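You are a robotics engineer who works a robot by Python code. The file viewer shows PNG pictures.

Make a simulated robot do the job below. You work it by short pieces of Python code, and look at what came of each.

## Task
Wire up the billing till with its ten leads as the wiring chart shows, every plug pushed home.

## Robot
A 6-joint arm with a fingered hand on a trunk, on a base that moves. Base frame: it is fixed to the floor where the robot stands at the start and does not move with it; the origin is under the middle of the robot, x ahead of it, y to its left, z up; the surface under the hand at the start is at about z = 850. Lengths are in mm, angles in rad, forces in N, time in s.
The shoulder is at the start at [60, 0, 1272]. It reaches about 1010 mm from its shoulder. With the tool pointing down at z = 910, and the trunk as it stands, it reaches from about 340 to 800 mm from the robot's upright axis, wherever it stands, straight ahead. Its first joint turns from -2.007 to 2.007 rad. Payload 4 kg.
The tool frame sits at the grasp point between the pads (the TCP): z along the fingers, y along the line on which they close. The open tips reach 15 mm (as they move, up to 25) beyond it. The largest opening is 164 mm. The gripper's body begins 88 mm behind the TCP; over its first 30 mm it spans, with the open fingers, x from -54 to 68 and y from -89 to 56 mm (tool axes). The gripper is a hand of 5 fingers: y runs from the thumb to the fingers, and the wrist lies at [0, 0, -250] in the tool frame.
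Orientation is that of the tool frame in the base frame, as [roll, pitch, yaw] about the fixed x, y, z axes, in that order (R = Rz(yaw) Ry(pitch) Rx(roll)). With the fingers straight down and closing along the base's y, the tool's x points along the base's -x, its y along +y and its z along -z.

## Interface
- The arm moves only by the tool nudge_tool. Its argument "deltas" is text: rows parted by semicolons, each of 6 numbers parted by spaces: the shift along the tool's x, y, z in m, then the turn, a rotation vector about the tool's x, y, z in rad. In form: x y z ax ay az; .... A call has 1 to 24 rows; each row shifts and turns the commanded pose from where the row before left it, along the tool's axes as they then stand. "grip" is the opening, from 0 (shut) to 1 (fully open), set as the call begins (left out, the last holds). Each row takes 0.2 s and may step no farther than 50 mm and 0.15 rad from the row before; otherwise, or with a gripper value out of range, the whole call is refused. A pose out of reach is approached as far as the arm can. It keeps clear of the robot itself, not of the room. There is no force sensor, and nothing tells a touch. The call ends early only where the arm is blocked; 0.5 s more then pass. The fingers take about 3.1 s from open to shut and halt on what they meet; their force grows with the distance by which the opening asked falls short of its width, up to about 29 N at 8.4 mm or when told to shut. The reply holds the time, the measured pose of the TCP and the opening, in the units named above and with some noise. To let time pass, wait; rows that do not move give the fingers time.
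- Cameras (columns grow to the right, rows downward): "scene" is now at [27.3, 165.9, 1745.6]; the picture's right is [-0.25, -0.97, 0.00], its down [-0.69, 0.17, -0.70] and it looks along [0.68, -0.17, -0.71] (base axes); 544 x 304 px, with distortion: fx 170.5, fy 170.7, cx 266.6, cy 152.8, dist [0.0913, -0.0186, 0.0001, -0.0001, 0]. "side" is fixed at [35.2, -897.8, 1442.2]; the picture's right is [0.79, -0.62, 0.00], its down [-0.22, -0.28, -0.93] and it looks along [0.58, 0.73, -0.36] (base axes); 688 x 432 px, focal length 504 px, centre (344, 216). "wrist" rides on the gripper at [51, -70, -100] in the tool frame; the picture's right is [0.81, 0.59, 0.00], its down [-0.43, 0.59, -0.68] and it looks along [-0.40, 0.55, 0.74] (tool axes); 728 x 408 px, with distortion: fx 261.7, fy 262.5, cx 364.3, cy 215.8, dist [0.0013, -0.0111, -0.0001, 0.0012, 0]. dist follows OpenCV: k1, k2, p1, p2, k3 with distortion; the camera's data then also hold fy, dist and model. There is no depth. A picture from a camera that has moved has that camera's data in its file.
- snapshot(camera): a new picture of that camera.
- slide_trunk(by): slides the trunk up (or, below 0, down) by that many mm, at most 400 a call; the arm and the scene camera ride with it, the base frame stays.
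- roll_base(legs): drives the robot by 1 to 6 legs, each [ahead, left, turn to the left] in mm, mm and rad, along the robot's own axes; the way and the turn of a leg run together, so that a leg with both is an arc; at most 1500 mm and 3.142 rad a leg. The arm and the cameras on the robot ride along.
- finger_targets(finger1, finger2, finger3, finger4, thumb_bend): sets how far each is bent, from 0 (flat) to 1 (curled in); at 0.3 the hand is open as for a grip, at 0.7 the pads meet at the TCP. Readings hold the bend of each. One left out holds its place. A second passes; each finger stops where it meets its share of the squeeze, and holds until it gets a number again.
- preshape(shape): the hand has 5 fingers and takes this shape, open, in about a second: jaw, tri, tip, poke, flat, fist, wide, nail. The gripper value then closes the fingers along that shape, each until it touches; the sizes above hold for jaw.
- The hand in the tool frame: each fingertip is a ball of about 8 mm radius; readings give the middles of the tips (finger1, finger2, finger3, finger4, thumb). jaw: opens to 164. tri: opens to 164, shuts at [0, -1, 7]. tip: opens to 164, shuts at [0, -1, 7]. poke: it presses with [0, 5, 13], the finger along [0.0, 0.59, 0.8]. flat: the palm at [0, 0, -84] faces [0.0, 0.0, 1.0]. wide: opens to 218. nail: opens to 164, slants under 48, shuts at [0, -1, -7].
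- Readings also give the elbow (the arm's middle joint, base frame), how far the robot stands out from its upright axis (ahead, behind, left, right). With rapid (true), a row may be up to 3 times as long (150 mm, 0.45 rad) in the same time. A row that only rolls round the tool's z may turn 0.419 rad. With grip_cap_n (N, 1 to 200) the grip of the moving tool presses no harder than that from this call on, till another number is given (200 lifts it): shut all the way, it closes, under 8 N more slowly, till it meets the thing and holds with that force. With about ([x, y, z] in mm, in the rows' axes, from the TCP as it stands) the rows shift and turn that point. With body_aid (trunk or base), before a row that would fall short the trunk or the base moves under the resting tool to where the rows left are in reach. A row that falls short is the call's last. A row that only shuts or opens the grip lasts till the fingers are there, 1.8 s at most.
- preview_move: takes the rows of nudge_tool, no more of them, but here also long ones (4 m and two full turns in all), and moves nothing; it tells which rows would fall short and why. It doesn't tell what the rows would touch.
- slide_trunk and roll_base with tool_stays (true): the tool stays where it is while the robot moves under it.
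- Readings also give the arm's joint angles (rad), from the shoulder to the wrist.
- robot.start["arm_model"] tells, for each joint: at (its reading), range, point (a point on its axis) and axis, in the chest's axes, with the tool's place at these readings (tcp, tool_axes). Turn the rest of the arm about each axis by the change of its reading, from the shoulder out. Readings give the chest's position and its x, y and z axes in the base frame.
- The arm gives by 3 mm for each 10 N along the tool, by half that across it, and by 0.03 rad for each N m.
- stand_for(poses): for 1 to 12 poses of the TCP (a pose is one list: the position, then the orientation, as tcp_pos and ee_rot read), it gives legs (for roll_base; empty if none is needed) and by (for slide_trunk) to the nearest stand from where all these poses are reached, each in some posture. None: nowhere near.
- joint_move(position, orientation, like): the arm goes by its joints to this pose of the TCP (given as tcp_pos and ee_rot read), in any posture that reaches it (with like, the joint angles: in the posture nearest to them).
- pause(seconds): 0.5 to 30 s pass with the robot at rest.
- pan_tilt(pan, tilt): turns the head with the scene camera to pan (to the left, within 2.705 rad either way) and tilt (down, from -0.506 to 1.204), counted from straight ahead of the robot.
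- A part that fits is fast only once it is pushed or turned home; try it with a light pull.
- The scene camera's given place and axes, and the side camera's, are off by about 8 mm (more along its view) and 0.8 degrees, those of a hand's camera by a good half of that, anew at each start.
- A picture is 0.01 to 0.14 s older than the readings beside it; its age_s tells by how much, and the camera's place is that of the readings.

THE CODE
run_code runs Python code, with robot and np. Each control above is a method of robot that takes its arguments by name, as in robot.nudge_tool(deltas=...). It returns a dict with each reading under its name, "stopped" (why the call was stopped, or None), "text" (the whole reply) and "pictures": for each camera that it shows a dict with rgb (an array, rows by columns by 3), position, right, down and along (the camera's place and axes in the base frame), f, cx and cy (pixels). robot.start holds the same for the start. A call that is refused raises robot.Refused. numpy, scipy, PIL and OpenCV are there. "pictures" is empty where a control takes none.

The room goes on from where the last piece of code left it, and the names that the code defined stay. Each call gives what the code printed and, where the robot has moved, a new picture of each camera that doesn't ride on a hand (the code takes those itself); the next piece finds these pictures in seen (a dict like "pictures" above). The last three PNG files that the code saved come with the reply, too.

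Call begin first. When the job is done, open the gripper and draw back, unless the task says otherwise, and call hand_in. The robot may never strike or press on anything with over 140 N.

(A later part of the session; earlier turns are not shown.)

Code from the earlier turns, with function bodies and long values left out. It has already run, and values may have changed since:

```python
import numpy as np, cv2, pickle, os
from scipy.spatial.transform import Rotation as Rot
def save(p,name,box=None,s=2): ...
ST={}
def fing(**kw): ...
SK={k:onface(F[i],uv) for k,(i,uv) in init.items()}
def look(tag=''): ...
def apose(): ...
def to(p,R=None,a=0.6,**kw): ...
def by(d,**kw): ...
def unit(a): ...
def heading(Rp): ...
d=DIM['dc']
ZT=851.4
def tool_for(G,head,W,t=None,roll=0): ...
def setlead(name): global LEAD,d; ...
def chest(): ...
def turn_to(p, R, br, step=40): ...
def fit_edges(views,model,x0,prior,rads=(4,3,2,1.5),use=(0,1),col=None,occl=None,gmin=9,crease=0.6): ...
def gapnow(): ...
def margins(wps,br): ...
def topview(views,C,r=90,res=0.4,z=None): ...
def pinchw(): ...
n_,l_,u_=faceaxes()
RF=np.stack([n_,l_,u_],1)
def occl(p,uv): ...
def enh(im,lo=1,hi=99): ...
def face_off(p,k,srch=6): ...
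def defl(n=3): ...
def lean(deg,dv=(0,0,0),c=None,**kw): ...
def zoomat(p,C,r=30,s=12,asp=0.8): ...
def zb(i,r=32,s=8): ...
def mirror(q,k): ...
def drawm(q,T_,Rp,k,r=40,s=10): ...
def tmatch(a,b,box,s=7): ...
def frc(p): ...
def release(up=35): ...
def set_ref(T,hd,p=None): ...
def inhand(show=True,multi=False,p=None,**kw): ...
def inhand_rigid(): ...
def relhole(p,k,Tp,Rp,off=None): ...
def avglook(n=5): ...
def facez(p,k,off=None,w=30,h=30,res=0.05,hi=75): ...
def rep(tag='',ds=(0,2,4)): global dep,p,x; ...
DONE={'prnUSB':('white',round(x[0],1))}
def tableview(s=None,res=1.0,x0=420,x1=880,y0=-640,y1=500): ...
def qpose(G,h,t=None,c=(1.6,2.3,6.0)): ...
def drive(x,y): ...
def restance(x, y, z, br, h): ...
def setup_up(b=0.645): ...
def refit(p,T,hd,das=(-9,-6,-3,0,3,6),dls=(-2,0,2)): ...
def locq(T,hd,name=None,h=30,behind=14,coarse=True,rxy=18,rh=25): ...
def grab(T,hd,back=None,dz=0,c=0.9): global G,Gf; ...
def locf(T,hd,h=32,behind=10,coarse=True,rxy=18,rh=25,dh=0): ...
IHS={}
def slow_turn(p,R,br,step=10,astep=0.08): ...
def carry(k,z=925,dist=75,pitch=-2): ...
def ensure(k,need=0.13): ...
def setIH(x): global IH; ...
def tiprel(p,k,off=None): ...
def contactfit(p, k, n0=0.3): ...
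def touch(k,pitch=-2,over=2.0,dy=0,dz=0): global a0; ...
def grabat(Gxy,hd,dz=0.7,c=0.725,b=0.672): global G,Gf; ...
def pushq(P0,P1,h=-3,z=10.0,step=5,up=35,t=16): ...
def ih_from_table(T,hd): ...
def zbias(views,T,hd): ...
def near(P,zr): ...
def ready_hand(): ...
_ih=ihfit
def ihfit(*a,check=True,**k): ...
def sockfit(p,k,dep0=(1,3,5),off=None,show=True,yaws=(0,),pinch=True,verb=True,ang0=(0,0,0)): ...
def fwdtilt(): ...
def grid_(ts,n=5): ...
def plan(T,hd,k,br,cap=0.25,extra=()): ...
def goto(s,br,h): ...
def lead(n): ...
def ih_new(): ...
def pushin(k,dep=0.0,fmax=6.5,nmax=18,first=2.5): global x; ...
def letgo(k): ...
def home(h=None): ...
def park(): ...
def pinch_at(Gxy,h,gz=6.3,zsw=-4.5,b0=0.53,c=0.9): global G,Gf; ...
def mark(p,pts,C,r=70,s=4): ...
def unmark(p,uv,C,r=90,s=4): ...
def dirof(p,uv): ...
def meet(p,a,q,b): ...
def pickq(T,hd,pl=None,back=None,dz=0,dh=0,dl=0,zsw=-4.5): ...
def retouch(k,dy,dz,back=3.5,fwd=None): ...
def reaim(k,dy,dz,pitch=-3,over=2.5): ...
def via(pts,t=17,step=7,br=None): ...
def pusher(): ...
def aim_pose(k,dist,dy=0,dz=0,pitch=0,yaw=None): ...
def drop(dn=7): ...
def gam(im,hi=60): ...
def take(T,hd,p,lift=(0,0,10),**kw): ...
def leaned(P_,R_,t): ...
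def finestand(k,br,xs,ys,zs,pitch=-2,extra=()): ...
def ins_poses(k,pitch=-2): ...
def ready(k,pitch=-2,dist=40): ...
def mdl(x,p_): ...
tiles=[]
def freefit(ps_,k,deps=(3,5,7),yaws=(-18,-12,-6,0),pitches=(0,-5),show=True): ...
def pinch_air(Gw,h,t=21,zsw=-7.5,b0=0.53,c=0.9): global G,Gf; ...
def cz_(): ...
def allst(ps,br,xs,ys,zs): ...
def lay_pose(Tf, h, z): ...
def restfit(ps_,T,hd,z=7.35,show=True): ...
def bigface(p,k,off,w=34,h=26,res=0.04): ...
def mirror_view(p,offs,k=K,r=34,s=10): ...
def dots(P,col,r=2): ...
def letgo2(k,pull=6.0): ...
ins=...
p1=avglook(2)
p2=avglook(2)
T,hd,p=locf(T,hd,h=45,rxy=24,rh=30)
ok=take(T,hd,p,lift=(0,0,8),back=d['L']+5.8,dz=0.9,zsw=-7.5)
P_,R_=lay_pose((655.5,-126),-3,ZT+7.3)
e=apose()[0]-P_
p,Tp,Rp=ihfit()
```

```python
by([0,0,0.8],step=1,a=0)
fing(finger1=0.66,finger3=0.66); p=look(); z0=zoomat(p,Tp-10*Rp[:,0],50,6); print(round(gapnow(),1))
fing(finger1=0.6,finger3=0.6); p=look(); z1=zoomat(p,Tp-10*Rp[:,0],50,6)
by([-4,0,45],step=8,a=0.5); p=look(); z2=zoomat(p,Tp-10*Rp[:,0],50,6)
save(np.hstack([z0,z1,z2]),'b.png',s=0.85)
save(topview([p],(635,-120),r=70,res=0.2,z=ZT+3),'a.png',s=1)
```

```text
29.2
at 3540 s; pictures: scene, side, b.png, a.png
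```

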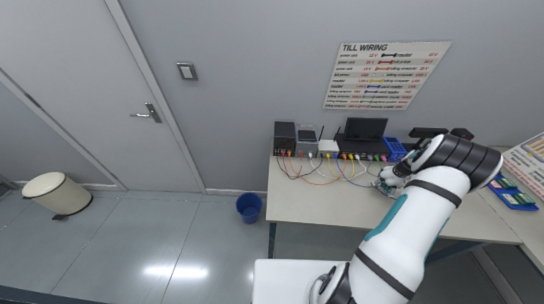

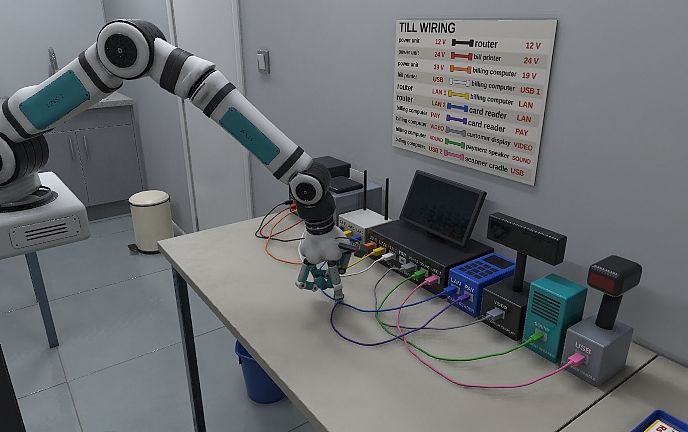

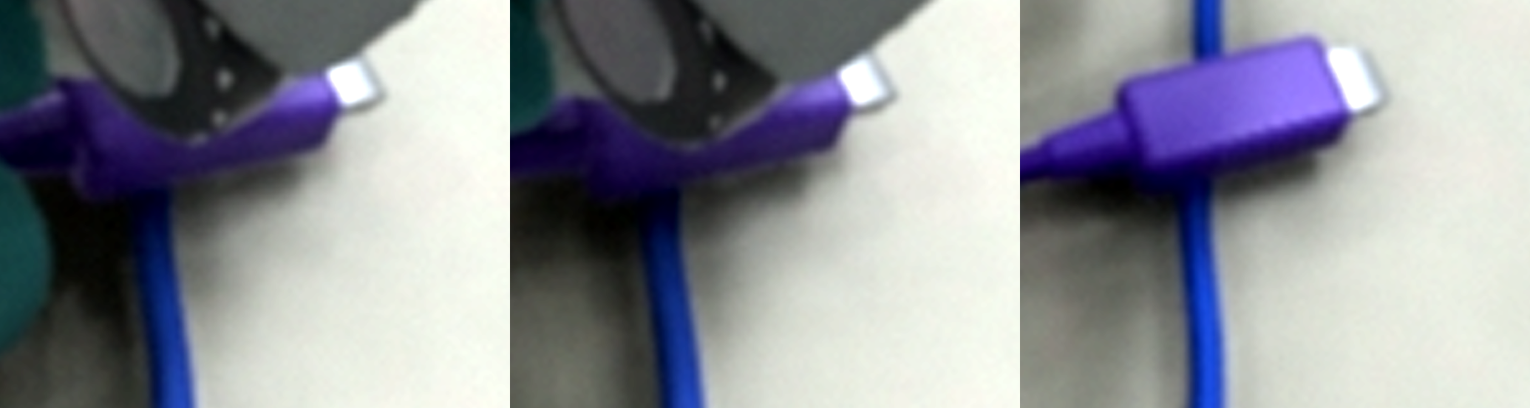

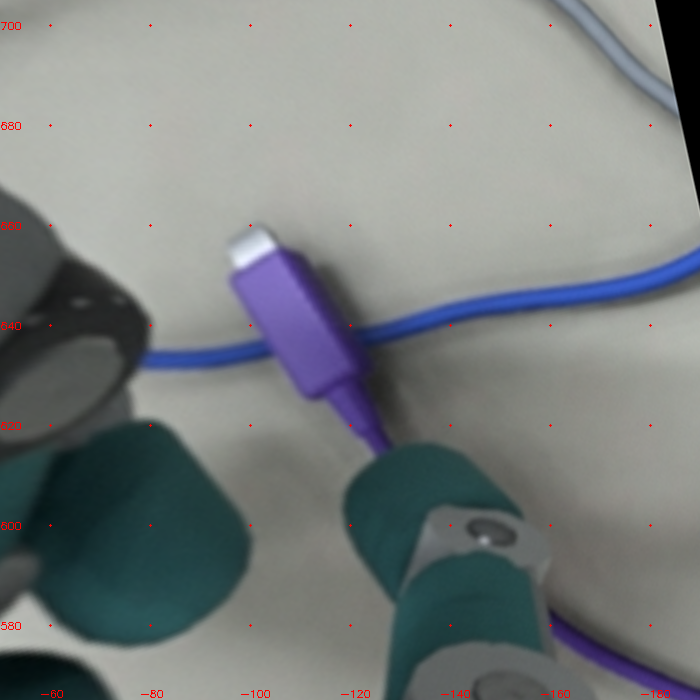

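```python
park()
Tg=np.array([651,-105,0.]); hg=33
pr_=[tool_for(np.array([623,-125,ZT+8]),h_,7,t=t_) for h_ in (26,34) for t_ in (10,18)]+[tool_for(np.r_[Tg[:2],ZT+40]-46*unit(hg),hg,7),tool_for(np.r_[Tg[:2],ZT+62]-42*unit(hg),hg-25,7)]
res=allst(pr_+ins,1,range(-40,141,20),(-250,-235),(1000,1065,1130))
for o in res[:4]: print(o)
```

```text
f4 (-14.6, 0.8, -18.4) [0.75, 0.76, 0.75, 0.86, 1.0]
(-0.06, 140, -250, 1000, [0.26, 0.18, 0.08, -0.06, 0.03, 0.19, 0.45, 0.59, 0.43, 0.55, 0.59])
(-0.08, 120, -250, 1000, [0.25, 0.16, 0.07, -0.08, 0.01, 0.24, 0.5, 0.56, 0.45, 0.58, 0.62])
(-0.09, 100, -250, 1000, [0.24, 0.15, 0.06, -0.09, -0.0, 0.29, 0.55, 0.54, 0.48, 0.61, 0.63])
(-0.09, 80, -250, 1000, [0.23, 0.14, 0.05, -0.09, -0.01, 0.34, 0.6, 0.51, 0.51, 0.59, 0.58])
at 3555 s; pictures: scene, side
```

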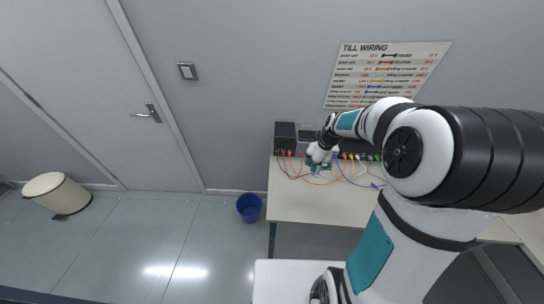

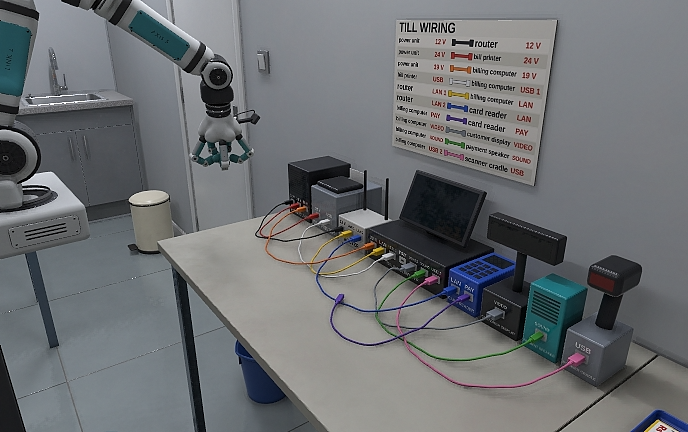

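```python
goto((0.15,100,-248,1000),1,-60)
print(ST['robot x, y, heading'],chest())
v1=tool_for(np.r_[Tg[:2],ZT+62]-42*unit(hg),0,7); v2=tool_for(np.r_[Tg[:2],ZT+40]-46*unit(hg),26,7)
print(margins([v1,v2,tool_for(np.array([623,-125,ZT+8]),28,7)]+ins,1))
turn_to(v1[0]+[0,0,60],v1[1],1); to(*v1,step=12,a=0.7); pa_=avglook(2); to(*v2,step=12,a=0.7); pb_=avglook(2)
Tq,Rq=restfit([pa_,pb_],Tg,hg,z=7.0)
save(topview([pa_,pb_],(635,-125),r=60,res=0.2,z=ZT+2),'a.png',s=1)
```

```text
chest [  53.   301.7 1000.9] []
base [100.6, -244.1, -0.006]
[643.6, -253.8, 1056.9] [-0.098, 0.024, 0.0, 1.77, -0.236, 1.255, -1.3]
[100.6, -244.1, -0.006] [ 105.8 -242.9 1000.1]
[0.29, 0.17, 0.1, 0.54, 0.54, 0.47, 0.6, 0.64]
112.6 [ 651.2 -106.4    8.2] [-7.9  2.  33.9]
112.5 [ 651.2 -106.5    8.3] [-7.8  1.7 33.9]
83.3 [ 655.4 -103.4    7.7] [-8.3  1.6 33.4]
at 3575 s; pictures: scene, side, b.png, a.png
```

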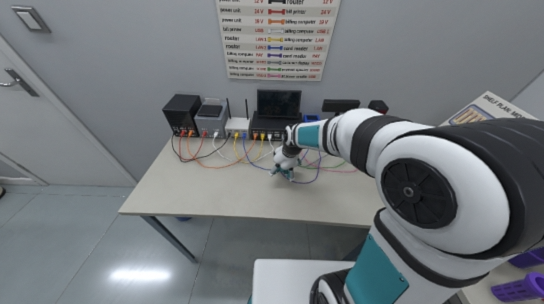

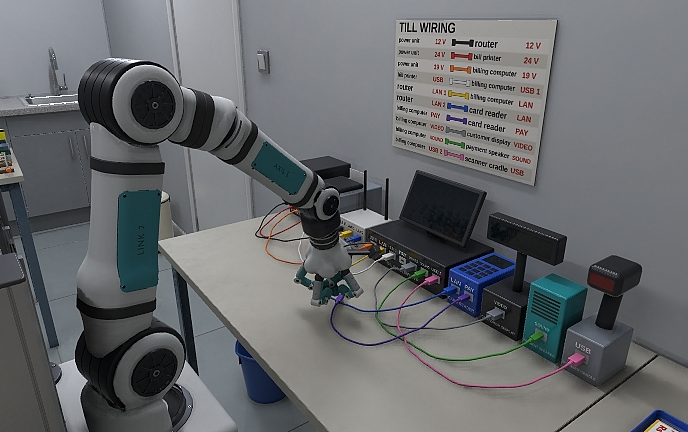

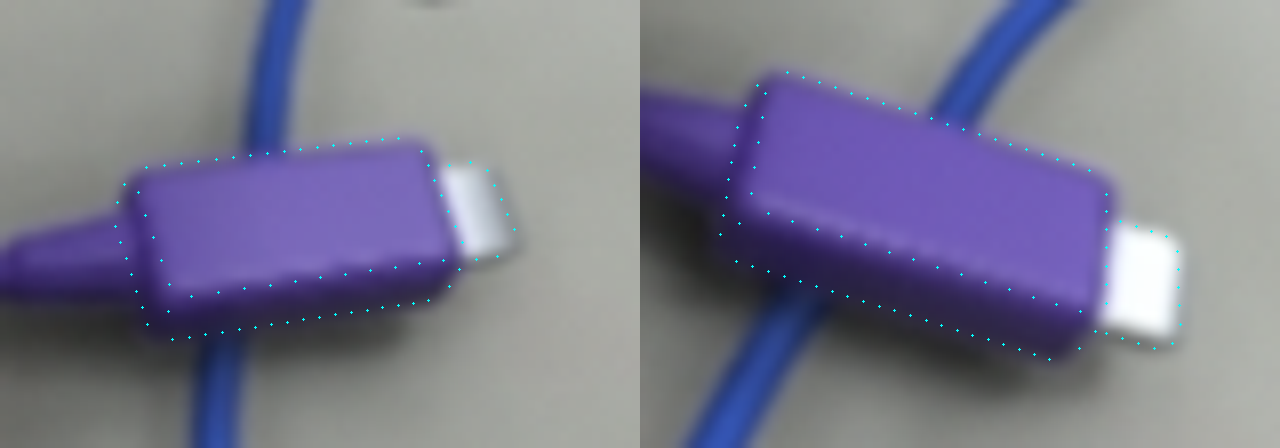

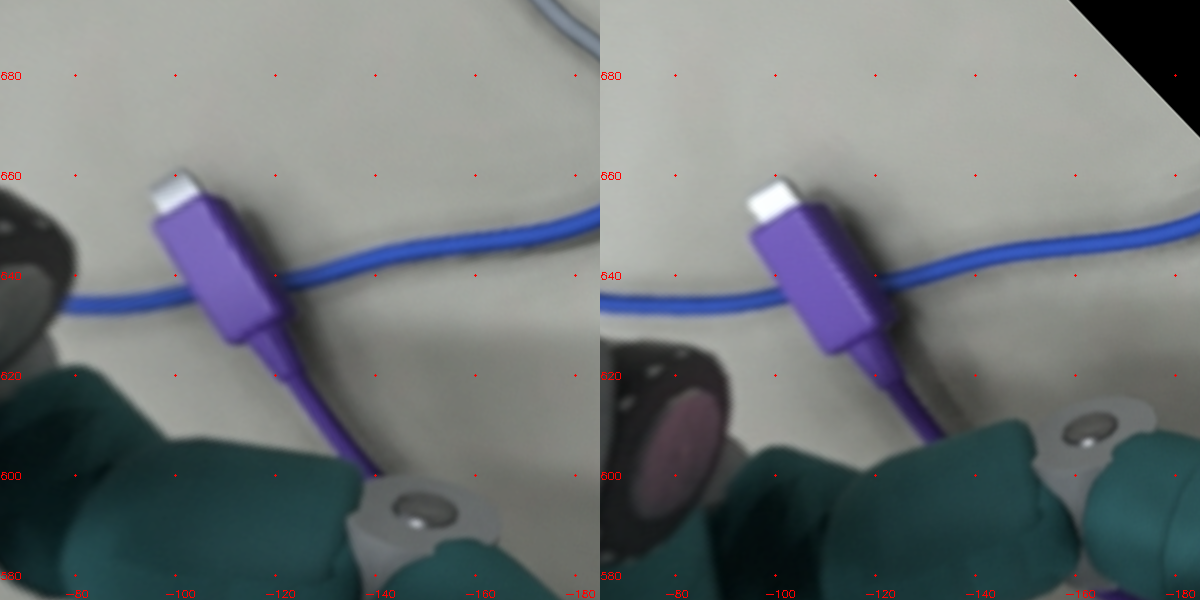

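```python
def restfit1(p,T,hd,z=7.4):
    def model(x,p_): return np.array([x[0],x[1],ZT+x[2]]),Rot.from_euler('xyz',x[3:]).as_matrix(),d
    x0=np.array([T[0],T[1],z,-0.1,0.02,np.radians(hd)]); sig=np.array([5,5,.2,.05,.03,.2])
    x,inf=fit_edges([p],model,x0,lambda x:(x-x0)/sig,rads=(3,2,1.5),occl=occl,use=(0,1)); print(x[:3].round(1),np.degrees(x[3:]).round(1),inf['n']); return model(x,None)[:2]
Tq,Rq=restfit1(avglook(2),Tq,heading(Rq)); tiles.clear()
pickq(Tq,heading(Rq),None,back=d['L']+6.3,dz=1.5,dh=28-heading(Rq),zsw=-7.5)
g=gapnow(); assert 14.3<g<19.8,g
by([0,0,12],step=3,a=0); pp=avglook(2)
for r0 in (-0.15,0.0):
    IHS['sc']=0; _,Tp,Rp=_ih(p=pp,pr=[34.5,0.2,-0.8,r0,-0.02,0.06],new=True)
save(np.hstack([cv2.resize(t,None,fx=2,fy=2) for t in tiles[-2:]]),'b.png',s=1); save(pp['rgb'],'a.png',s=1.5)
```

```text
[ 651.1 -105.8    7.4] [-7.1  1.5 34. ] 118
 ez 0.7 start [[-5.9, -25.5, 2.1], [-5.5, 27.9, -0.3]] shut [[2.2, -8.9, 2.8], [0.6, 7.8, 2.9]] r,z (9.2, -6.5) (7.1, -7.0) gap 16.7 ez 0.5
ih [33.7 -0.2 -1.2] [-9.  -4.   2.6] n 106 0.18 sc 72 tip [-22.8 -30.7   2.3] gap 17.4
ih [33.7 -0.1 -1.1] [-8.6 -4.   2. ] n 108 0.21 sc 71 tip [-22.6 -30.9   2.2] gap 17.4
at 3583 s; pictures: scene, side, b.png, a.png
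```

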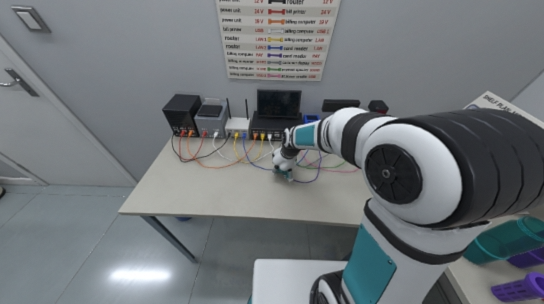

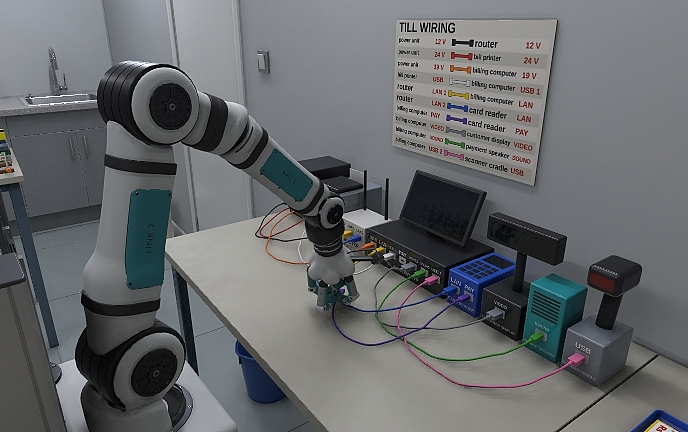

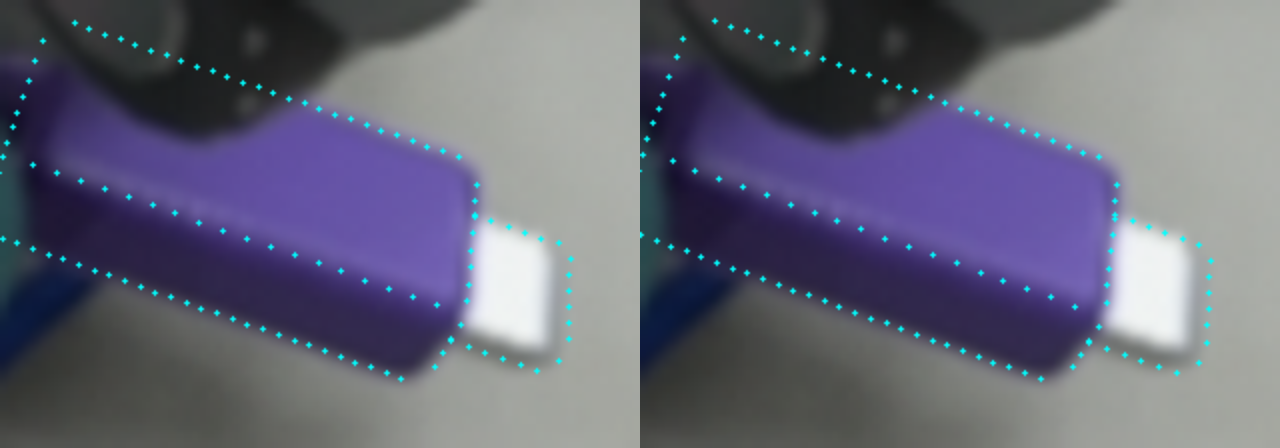

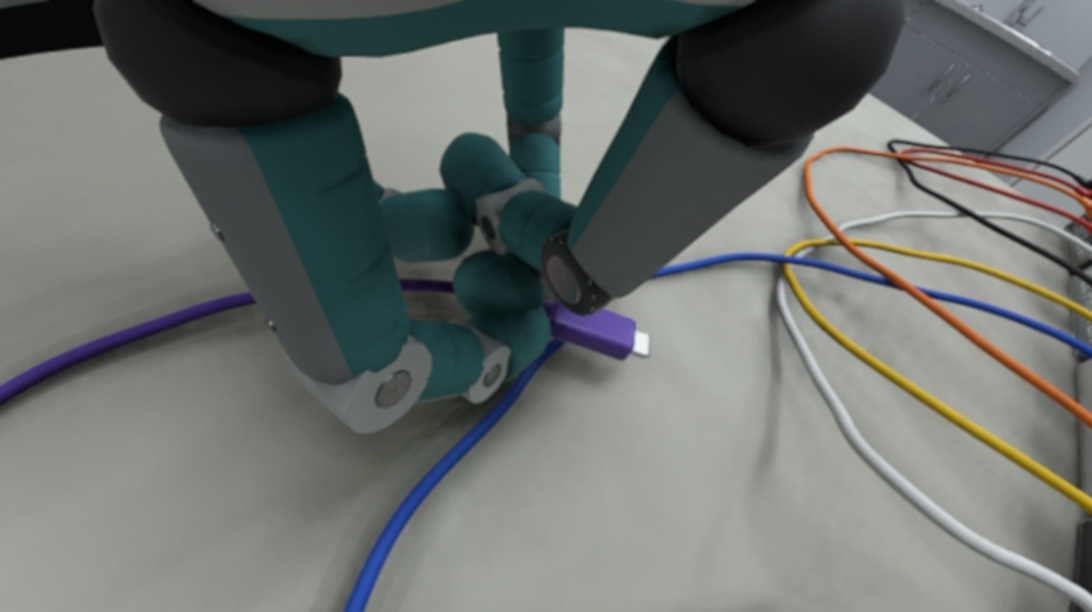

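```python
IHS['sc']=IHS['last']; K='cmpPAY'; YAW=0; ROLL=-3; tiles.clear()
print(margins(ins_poses(K,-4),1))
via([(650,-120,900,20),(700,-112,920,3),(735,-111,920,-4)],step=8,br=1); ihfit()
p=ready(K,pitch=-4); p=touch(K,pitch=-4,over=1.0); x=sockfit(p,K,dep0=(0,1.5,3))
p=avglook(3); o,sc=face_off(p,K); C0=SK[K]+RF@o
save(np.hstack([bigface(p,K,o),cv2.resize(zoomat(p,C0,40,10),(812,650))]),'a.png',s=0.9); save(p['rgb'],'c.png',s=1.5)
```

```text
[0.58, 0.6, 0.61, 0.44]
via ok, gap 17.4
ih [33.6 -0.4 -0.9] [-8.5 -4.7  2.1] n 109 0.22 sc 67 tip [-22.5 -31.    1.4] gap 17.4
ih [33.6 -0.4 -0.9] [-8.9 -4.6  2.1] n 111 0.22 sc 67 tip [-22.5 -31.    1.5] gap 17.4
margins [0.61, 0.61, 0.43] fwd tilt 15.3
ih [33.8 -0.2 -1.1] [-9.6 -3.1  3.2] n 94 0.22 sc 57 tip [-23.1 -30.4   2.9] gap 17.4
hole [-0.    1.74 -0.73] 0.98
ih [33.8 -0.3 -1.1] [-9.3 -3.6  3. ] n 102 0.17 sc 57 tip [-22.9 -30.6   2.5] gap 17.4
ih [33.7 -0.1 -1.1] [-9.5 -4.3  2.3] n 104 0.15 sc 51 tip [-22.7 -30.8   2. ] gap 17.4
 at13 [-12.   -0.   -1.2] (array([ 0.  ,  2.  , -1.25]), 0.81)
ih [33.4 -0.1 -0.8] [-9.9 -6.   0.4] n 111 0.19 sc 53 tip [-21.7 -31.6   0.6] gap 17.4
 at5 [-5.4 -0.3  0.6] (array([ 0. , -0. , -0.5]), 0.77)
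  face off [-0.  -0.5] 0.77
ih [33.5  0.3 -1.1] [-2.5 -0.3  5.5] n 80 0.17 sc 45 tip [-24.3 -28.3   4.7] gap 15.5
 touch [-0.5  3.  -2. ] on face [ 0.3  4.6 -3.6] defl [-1.1 -1.   0.2] fingers [-0.8 -0.7 -0.9 -0.7]
  face off [ 1.   -1.25] 0.7
  dep -1.2 yz [0.6 0.6] rpy [-2.6 -4.6 -0.6] sc 35 pinch [-33.6  -0.2   0.5]
at 3592 s; pictures: scene, side, b.png, a.png, c.png
```

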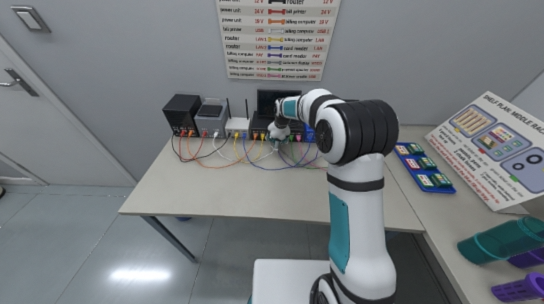

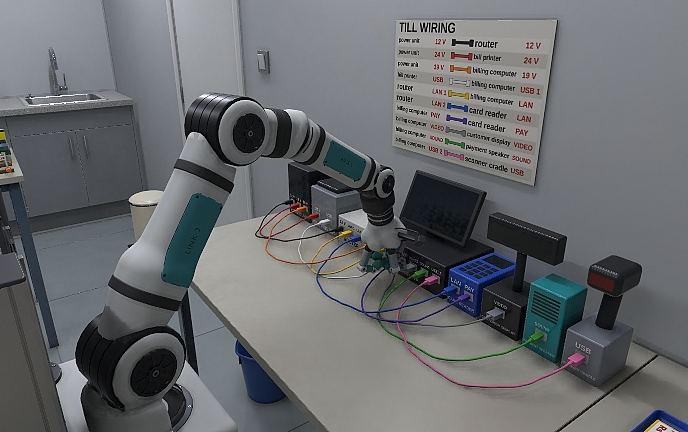

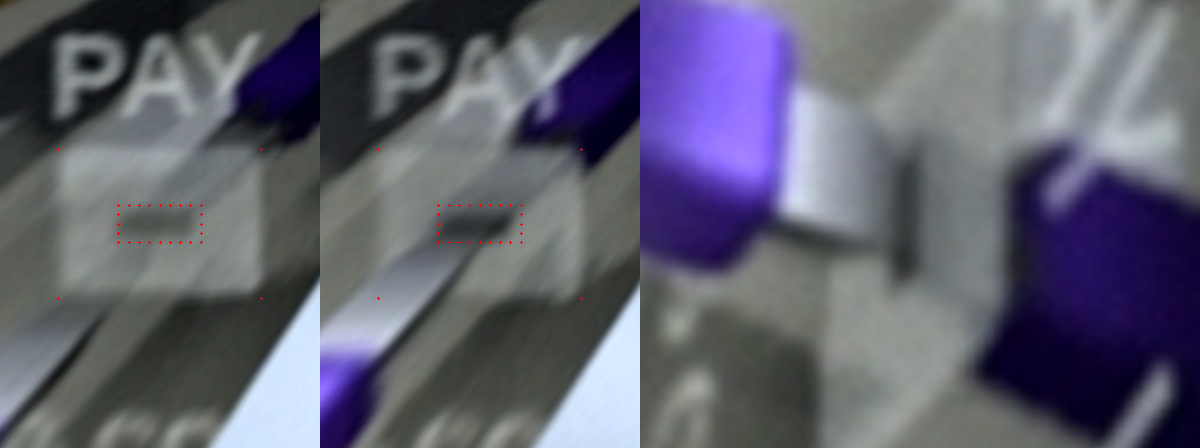

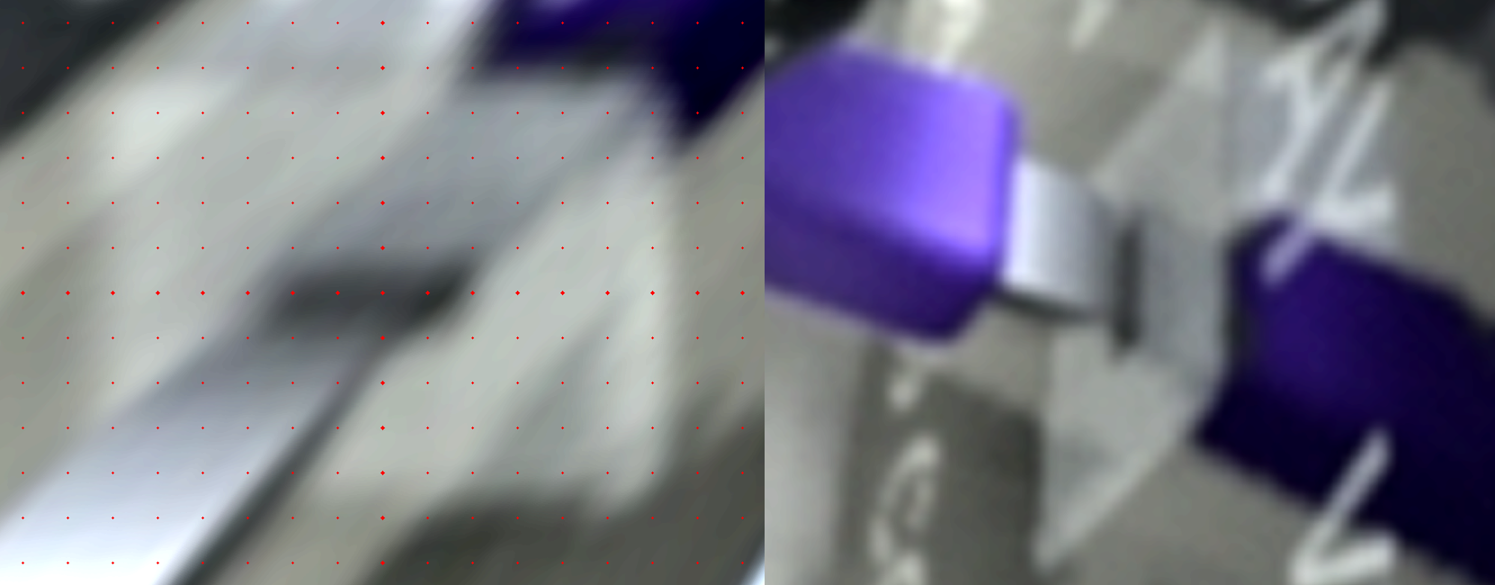

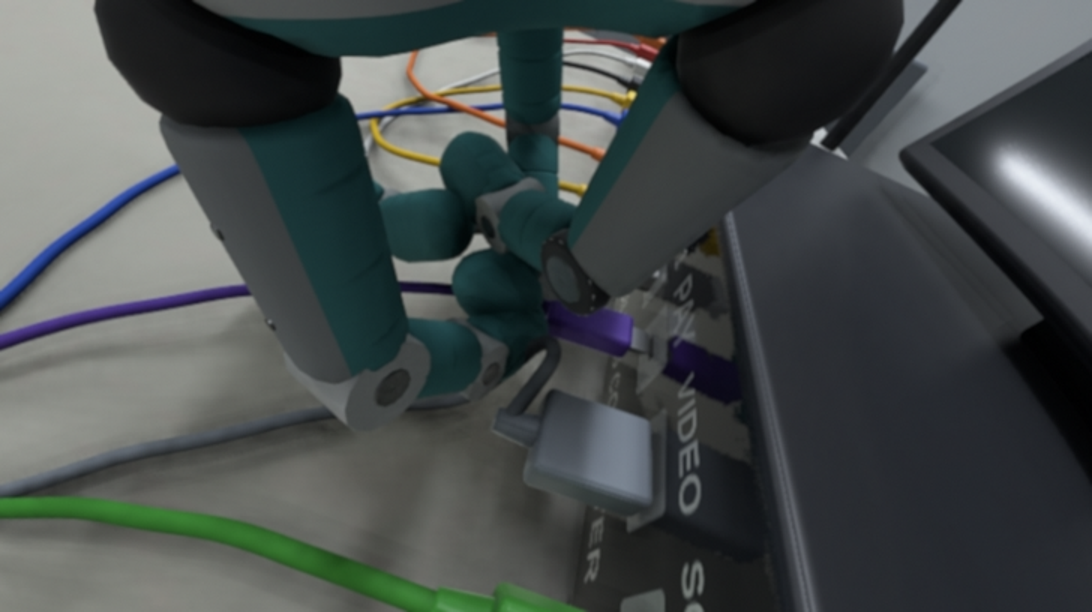

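```python
f0=bigface(p,K,o); by(1.3*n_,step=1.3,a=0); p=avglook(3); o,sc=face_off(p,K); print(defl(2)[0],frc(p),o,sc,((p['position']-SK[K])@RF).round(1))
x=sockfit(p,K,dep0=(0,1.5,3)); ihfit(p=p,show=False); print(contactfit(p,K,n0=0).round(1))
save(np.hstack([f0,bigface(p,K,o)]),'a.png',s=0.9)
```

```text
[-1.5 -1.1  0.1] [-2.  -1.6 -1.8 -1.4] [ 0.    0.75 -1.  ] 0.68 [-43.1 -83.7  86.6]
  dep -1.3 yz [0.6 0.6] rpy [-1.8 -5.7 -1. ] sc 30 pinch [-34.2  -0.1   0.7] ih [32.8  0.2 -1.3] [1.  0.1 6.6] n 82 0.17 sc 43 tip [-24.3 -27.2   4.9] gap 16.0
[ 0.   4.7 -3.4]
at 3593 s; pictures: scene, side, a.png
```

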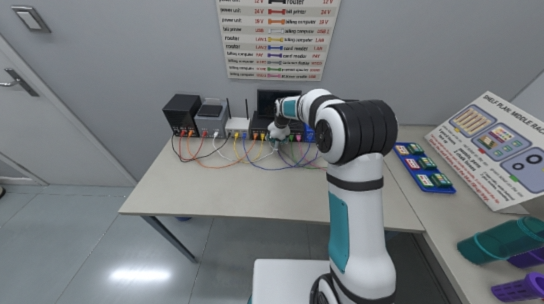

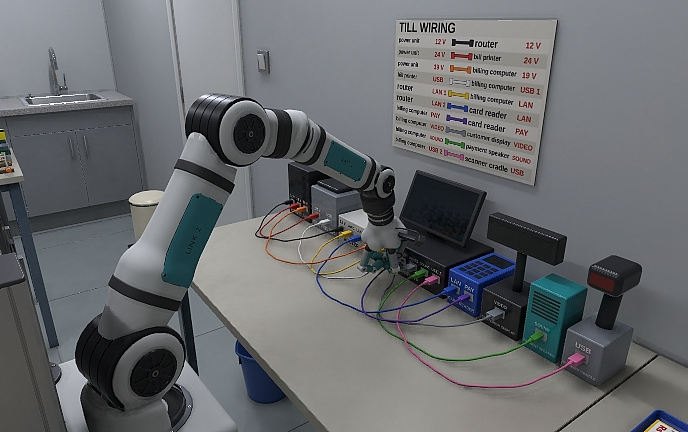

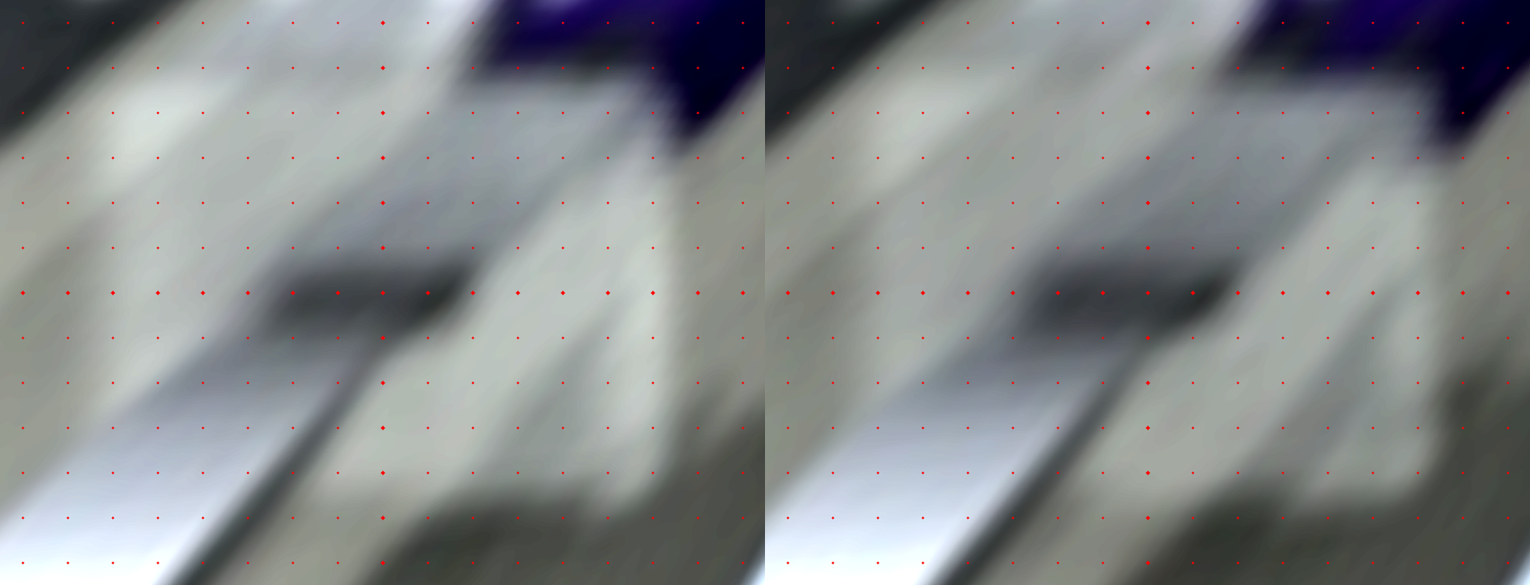

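```python
p=retouch(K,-3.6,2.9,back=5.0,fwd=4.2); x=sockfit(p,K,dep0=(0,1.5,3))
p=avglook(4); o,sc=face_off(p,K)
save(np.hstack([bigface(p,K,o),cv2.resize(enh(p['rgb'][130:340,270:520]),(774,650))]),'a.png',s=0.9)
```

```text
ih [34.   0.3 -0.9] [-4.  -2.6  3.8] n 85 0.17 sc 47 tip [-24.1 -29.8   3.1] gap 17.1
 off [-2.  -1.5  1.5]
  face off [ 1.   -1.25] 0.71
ih [32.9  0.2 -1. ] [-7.5 -3.   3.8] n 89 0.17 sc 45 tip [-23.2 -29.2   2.7] gap 17.1
 touch [ 0.1 -1.9  2.3] on face [ 0.3 -1.6  1.9] defl [-0.8 -0.9 -0.4] fingers [-0.8 -1.2 -0.7 -0.1]
  face off [ 1.5 -2. ] 0.64
  dep 0.8 yz [0.1 0.2] rpy [-1.  -1.9  2.6] sc 37 pinch [-33.8  -0.1   1.6]
at 3596 s; pictures: scene, side, b.png, a.png
```

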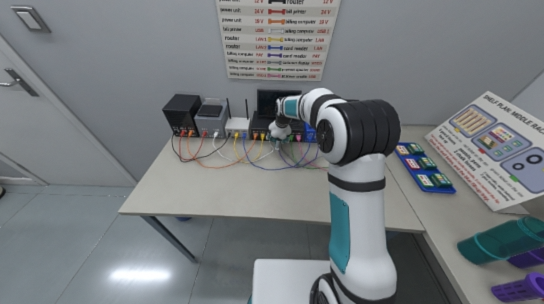

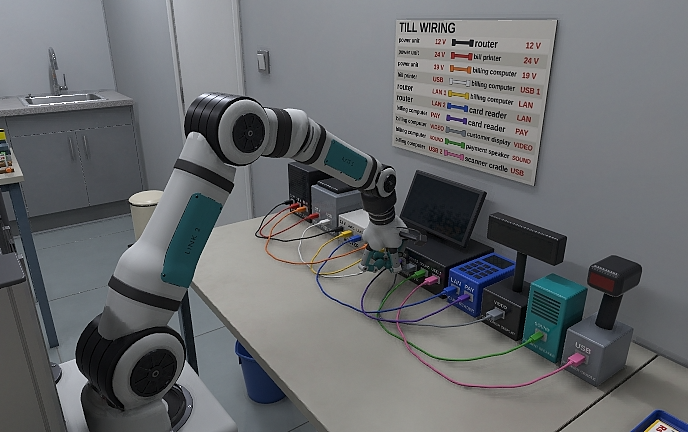

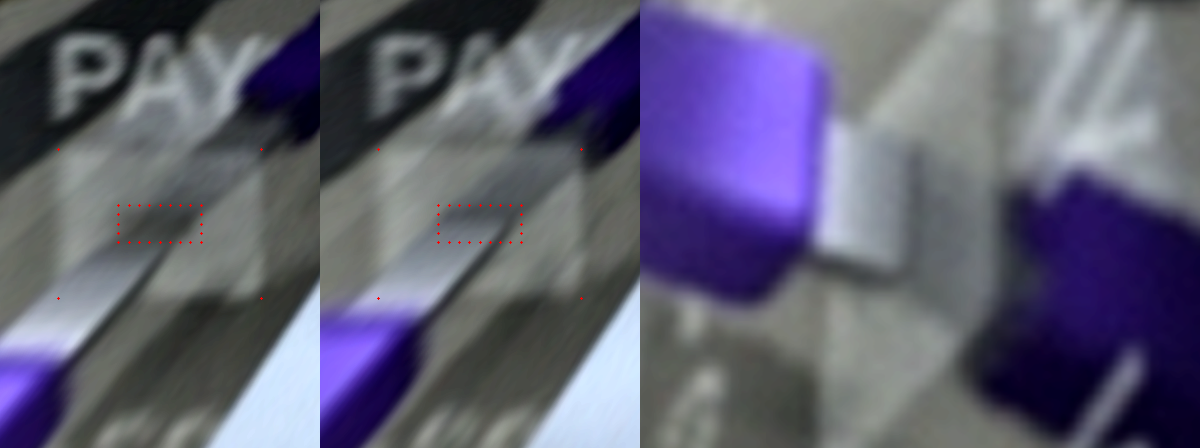

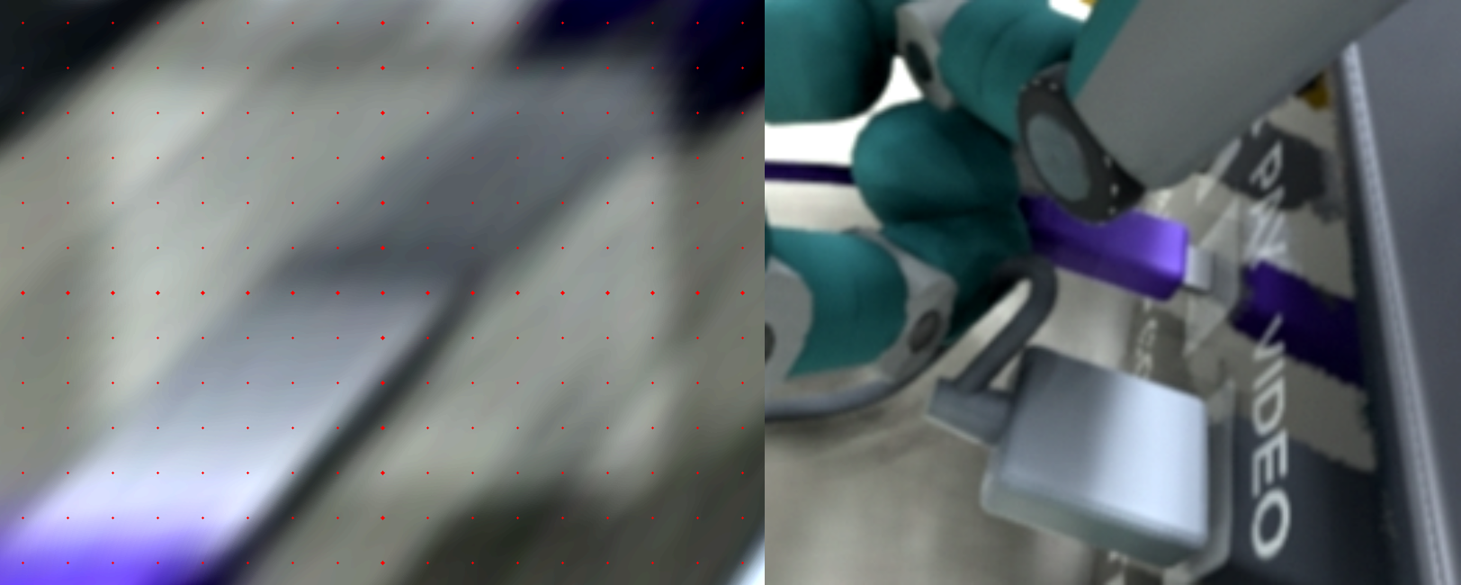

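```python
ok=pushin(K,dep=0.8,first=1.5,nmax=4); print(ok,defl(),fwdtilt())
p=avglook(3); save(np.hstack([zoomat(p,C0,40,9),cv2.resize(enh(p['rgb'][130:360,270:520]),(626,576))]),'b.png',s=1)
```

```text
d0.9 f1.5 r0 p-2 y2 s35 g16 | d1.7 f1.3 r0 p-1 y3 s34 g18 | d1.9 f2.7 r0 p-1 y1 s31 g16 | d2.1 f3.3 r0 p-4 y0 s30 g17
False (array([-3.3, -0.8, -1.6]), array([-0.14,  0.32, -0.13])) 16.661033228788213
at 3599 s; pictures: scene, side, b.png
```

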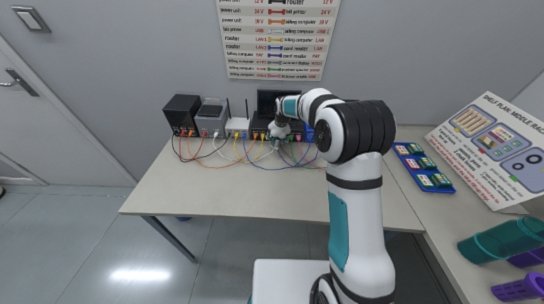

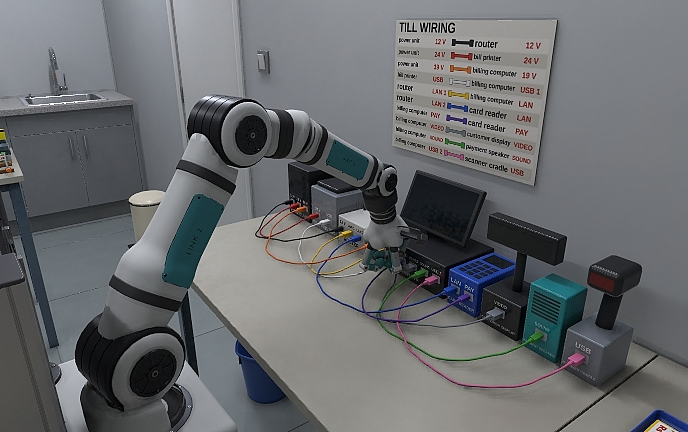

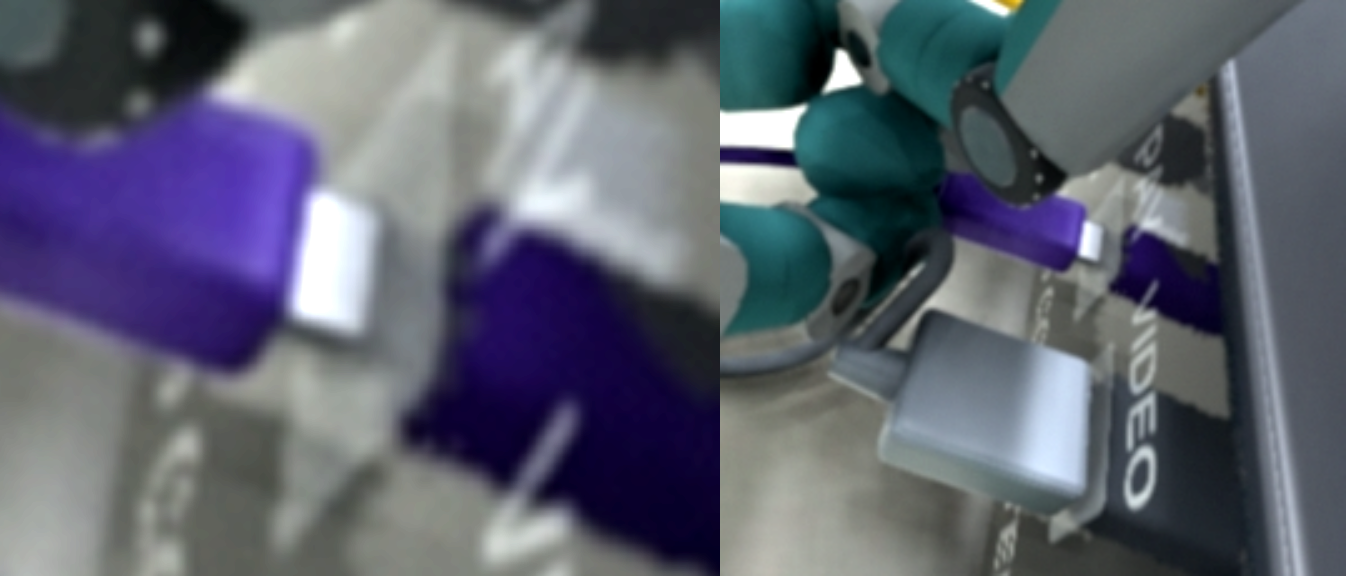

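```python
for i in range(2):
    lean(3.2,dv=(0.3,0,-0.3),step=1,tol=16); p=look(); x=sockfit(p,K,dep0=(1.5,3,5,6.5)); print(defl(2)[0],round(gapnow(),1),round(fwdtilt(),1))
ok=pushin(K,dep=max(x[0],2.0),first=1.5,nmax=12); print(ok,defl(),fwdtilt())
p=avglook(3); save(np.hstack([zoomat(p,C0,40,9),cv2.resize(enh(p['rgb'][130:360,270:520]),(626,576))]),'b.png',s=1)
```

```text
dep 2.2 yz [0.  0.2] rpy [-0.8 -3.2 -0.1] sc 32 pinch [-34.4   0.2   2.1] [-4.1 -0.7 -1. ] 16.8 19.8
  dep 2.4 yz [0.2 0.4] rpy [-1.3 -3.5 -0.6] sc 37 pinch [-34.6  -0.7   0.6] [-3.5 -0.4 -1.8] 15.9 23.0
d2.5 f4.1 r-2 p-4 y-1 s34 g15 | d6.2 f3.2 r-2 p-2 y0 s34 g15 | d6.2 f5.5 r-2 p-1 y2 s32 g15 | d6.3 f6.3 r-2 p-1 y2 s30 g16
True (array([-6.3, -1.7, -0.9]), array([0.14, 0.54, 0.31])) 23.029449107736617
at 3604 s; pictures: scene, side, b.png
```

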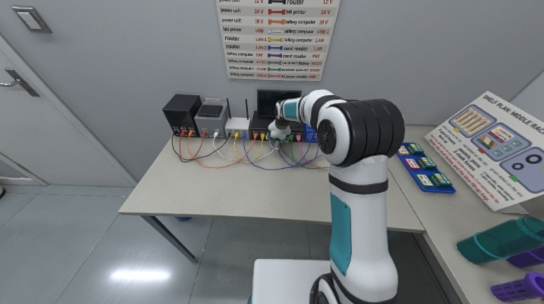

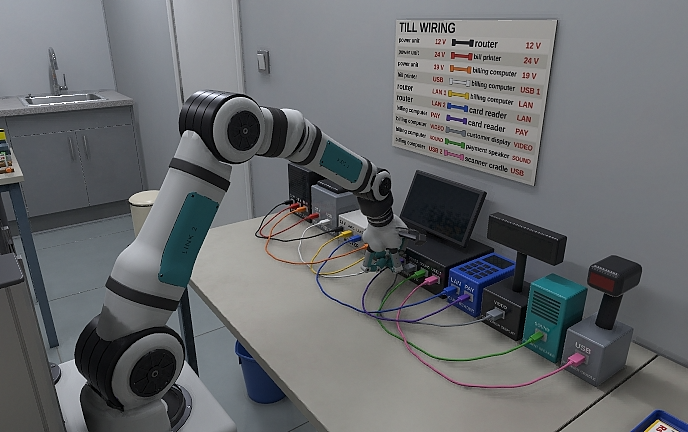

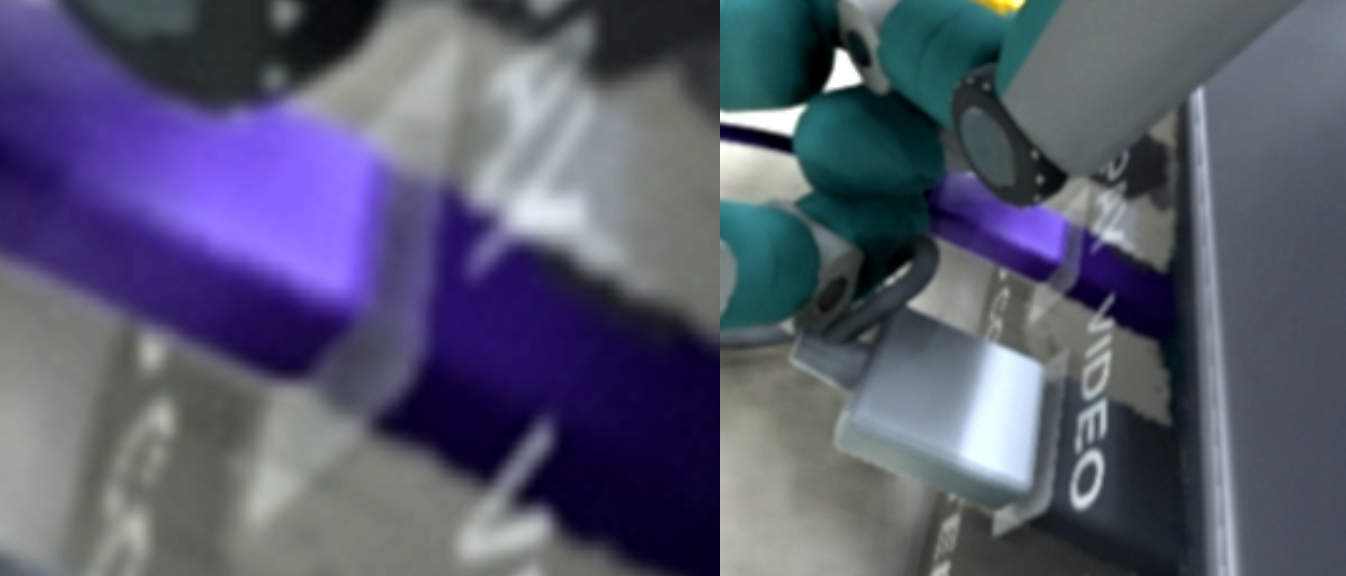

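```python
k=K; e=defl(2)[0]; by(RF@np.array([e[0]-2.0,e[1]*0.4,0]),step=2,a=0,tol=16); e=defl(3)[0]; print('unloaded',e)
lat=np.array([0,e[1]+0.5,e[2]+0.3]); lat[np.abs(lat)<0.7]=0
by(RF@(np.array([-4.0,0,0])+lat),step=2,a=0,tol=16); by(-2.0*n_,step=1.5,a=0); print('pull',defl(3)[0])
fing(finger1=0.665,finger3=0.655); print(round(gapnow(),1)); p=look(); z0=cv2.resize(enh(p['rgb'][130:360,270:520]),(626,576))
by(-7*n_+12*u_,step=3,a=0.6); p=avglook(3); z1=cv2.resize(enh(p['rgb'][130:360,270:520]),(626,576))
x=sockfit(p,k,dep0=(d['nl']-3.5,d['nl']-2,d['nl']-0.5),pinch=False); DONE[k]=(LEAD,round(float(d['nl']-x[0]),1)); print('gap to face',DONE[k])
save(np.hstack([z0,z1]),'b.png',s=1)
```

```text
unloaded [-1.5 -0.7  0.1]
pull [ 1.  -1.6  0.8]
27.8
  dep 6.1 yz [0.1 0.2] rpy [ 0.1  0.8 -0.1] sc 62 pinch 
gap to face ('purple', 0.5)
at 3609 s; pictures: scene, side, b.png
```

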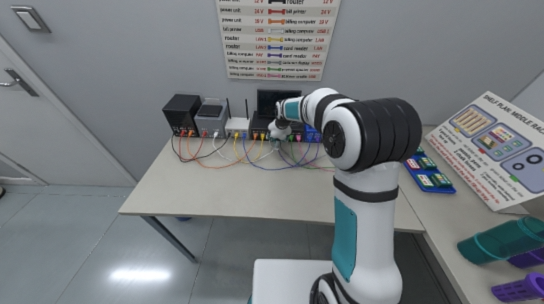

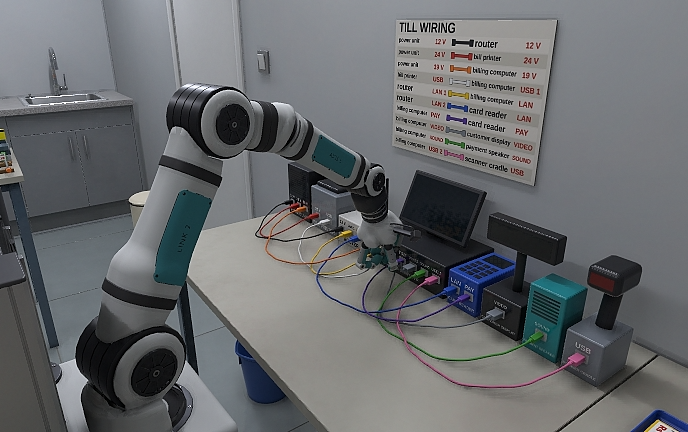

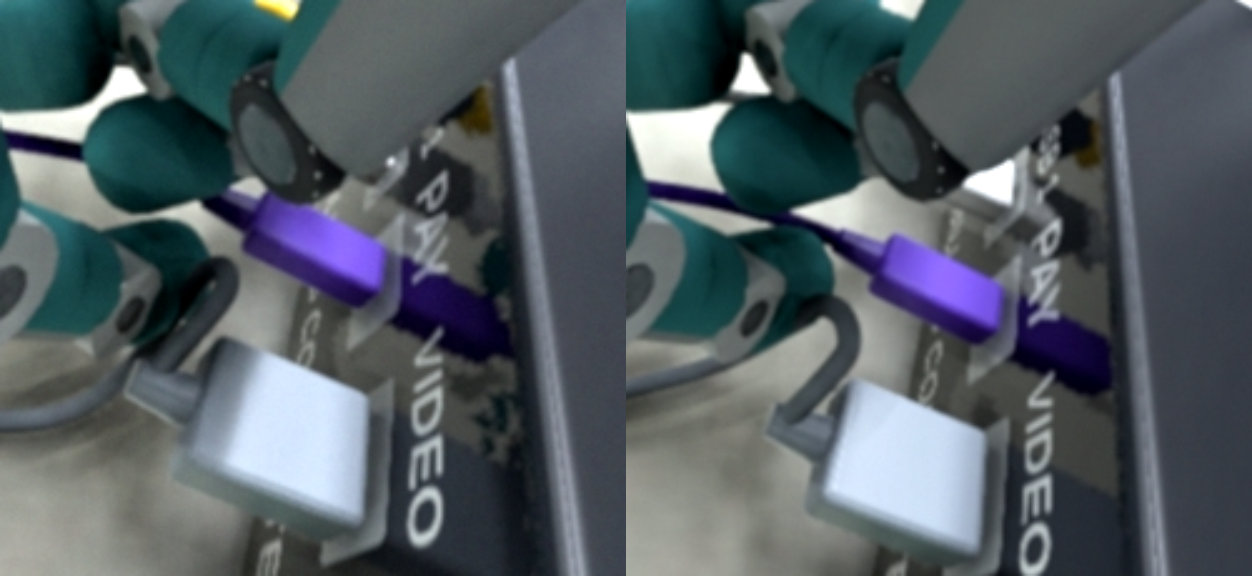

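```python
by(RF@np.array([-14,2,4]),step=3,a=0.3); p=look(); z0=cv2.resize(enh(p['rgb'][130:380,250:540]),(696,600))
by(RF@np.array([-10,0,12]),step=3,a=0.3); p=look(); z1=cv2.resize(enh(p['rgb'][130:380,250:540]),(696,600))
save(np.hstack([z0,z1]),'b.png',s=1)
```

```text
at 3612 s; pictures: scene, side, b.png
```

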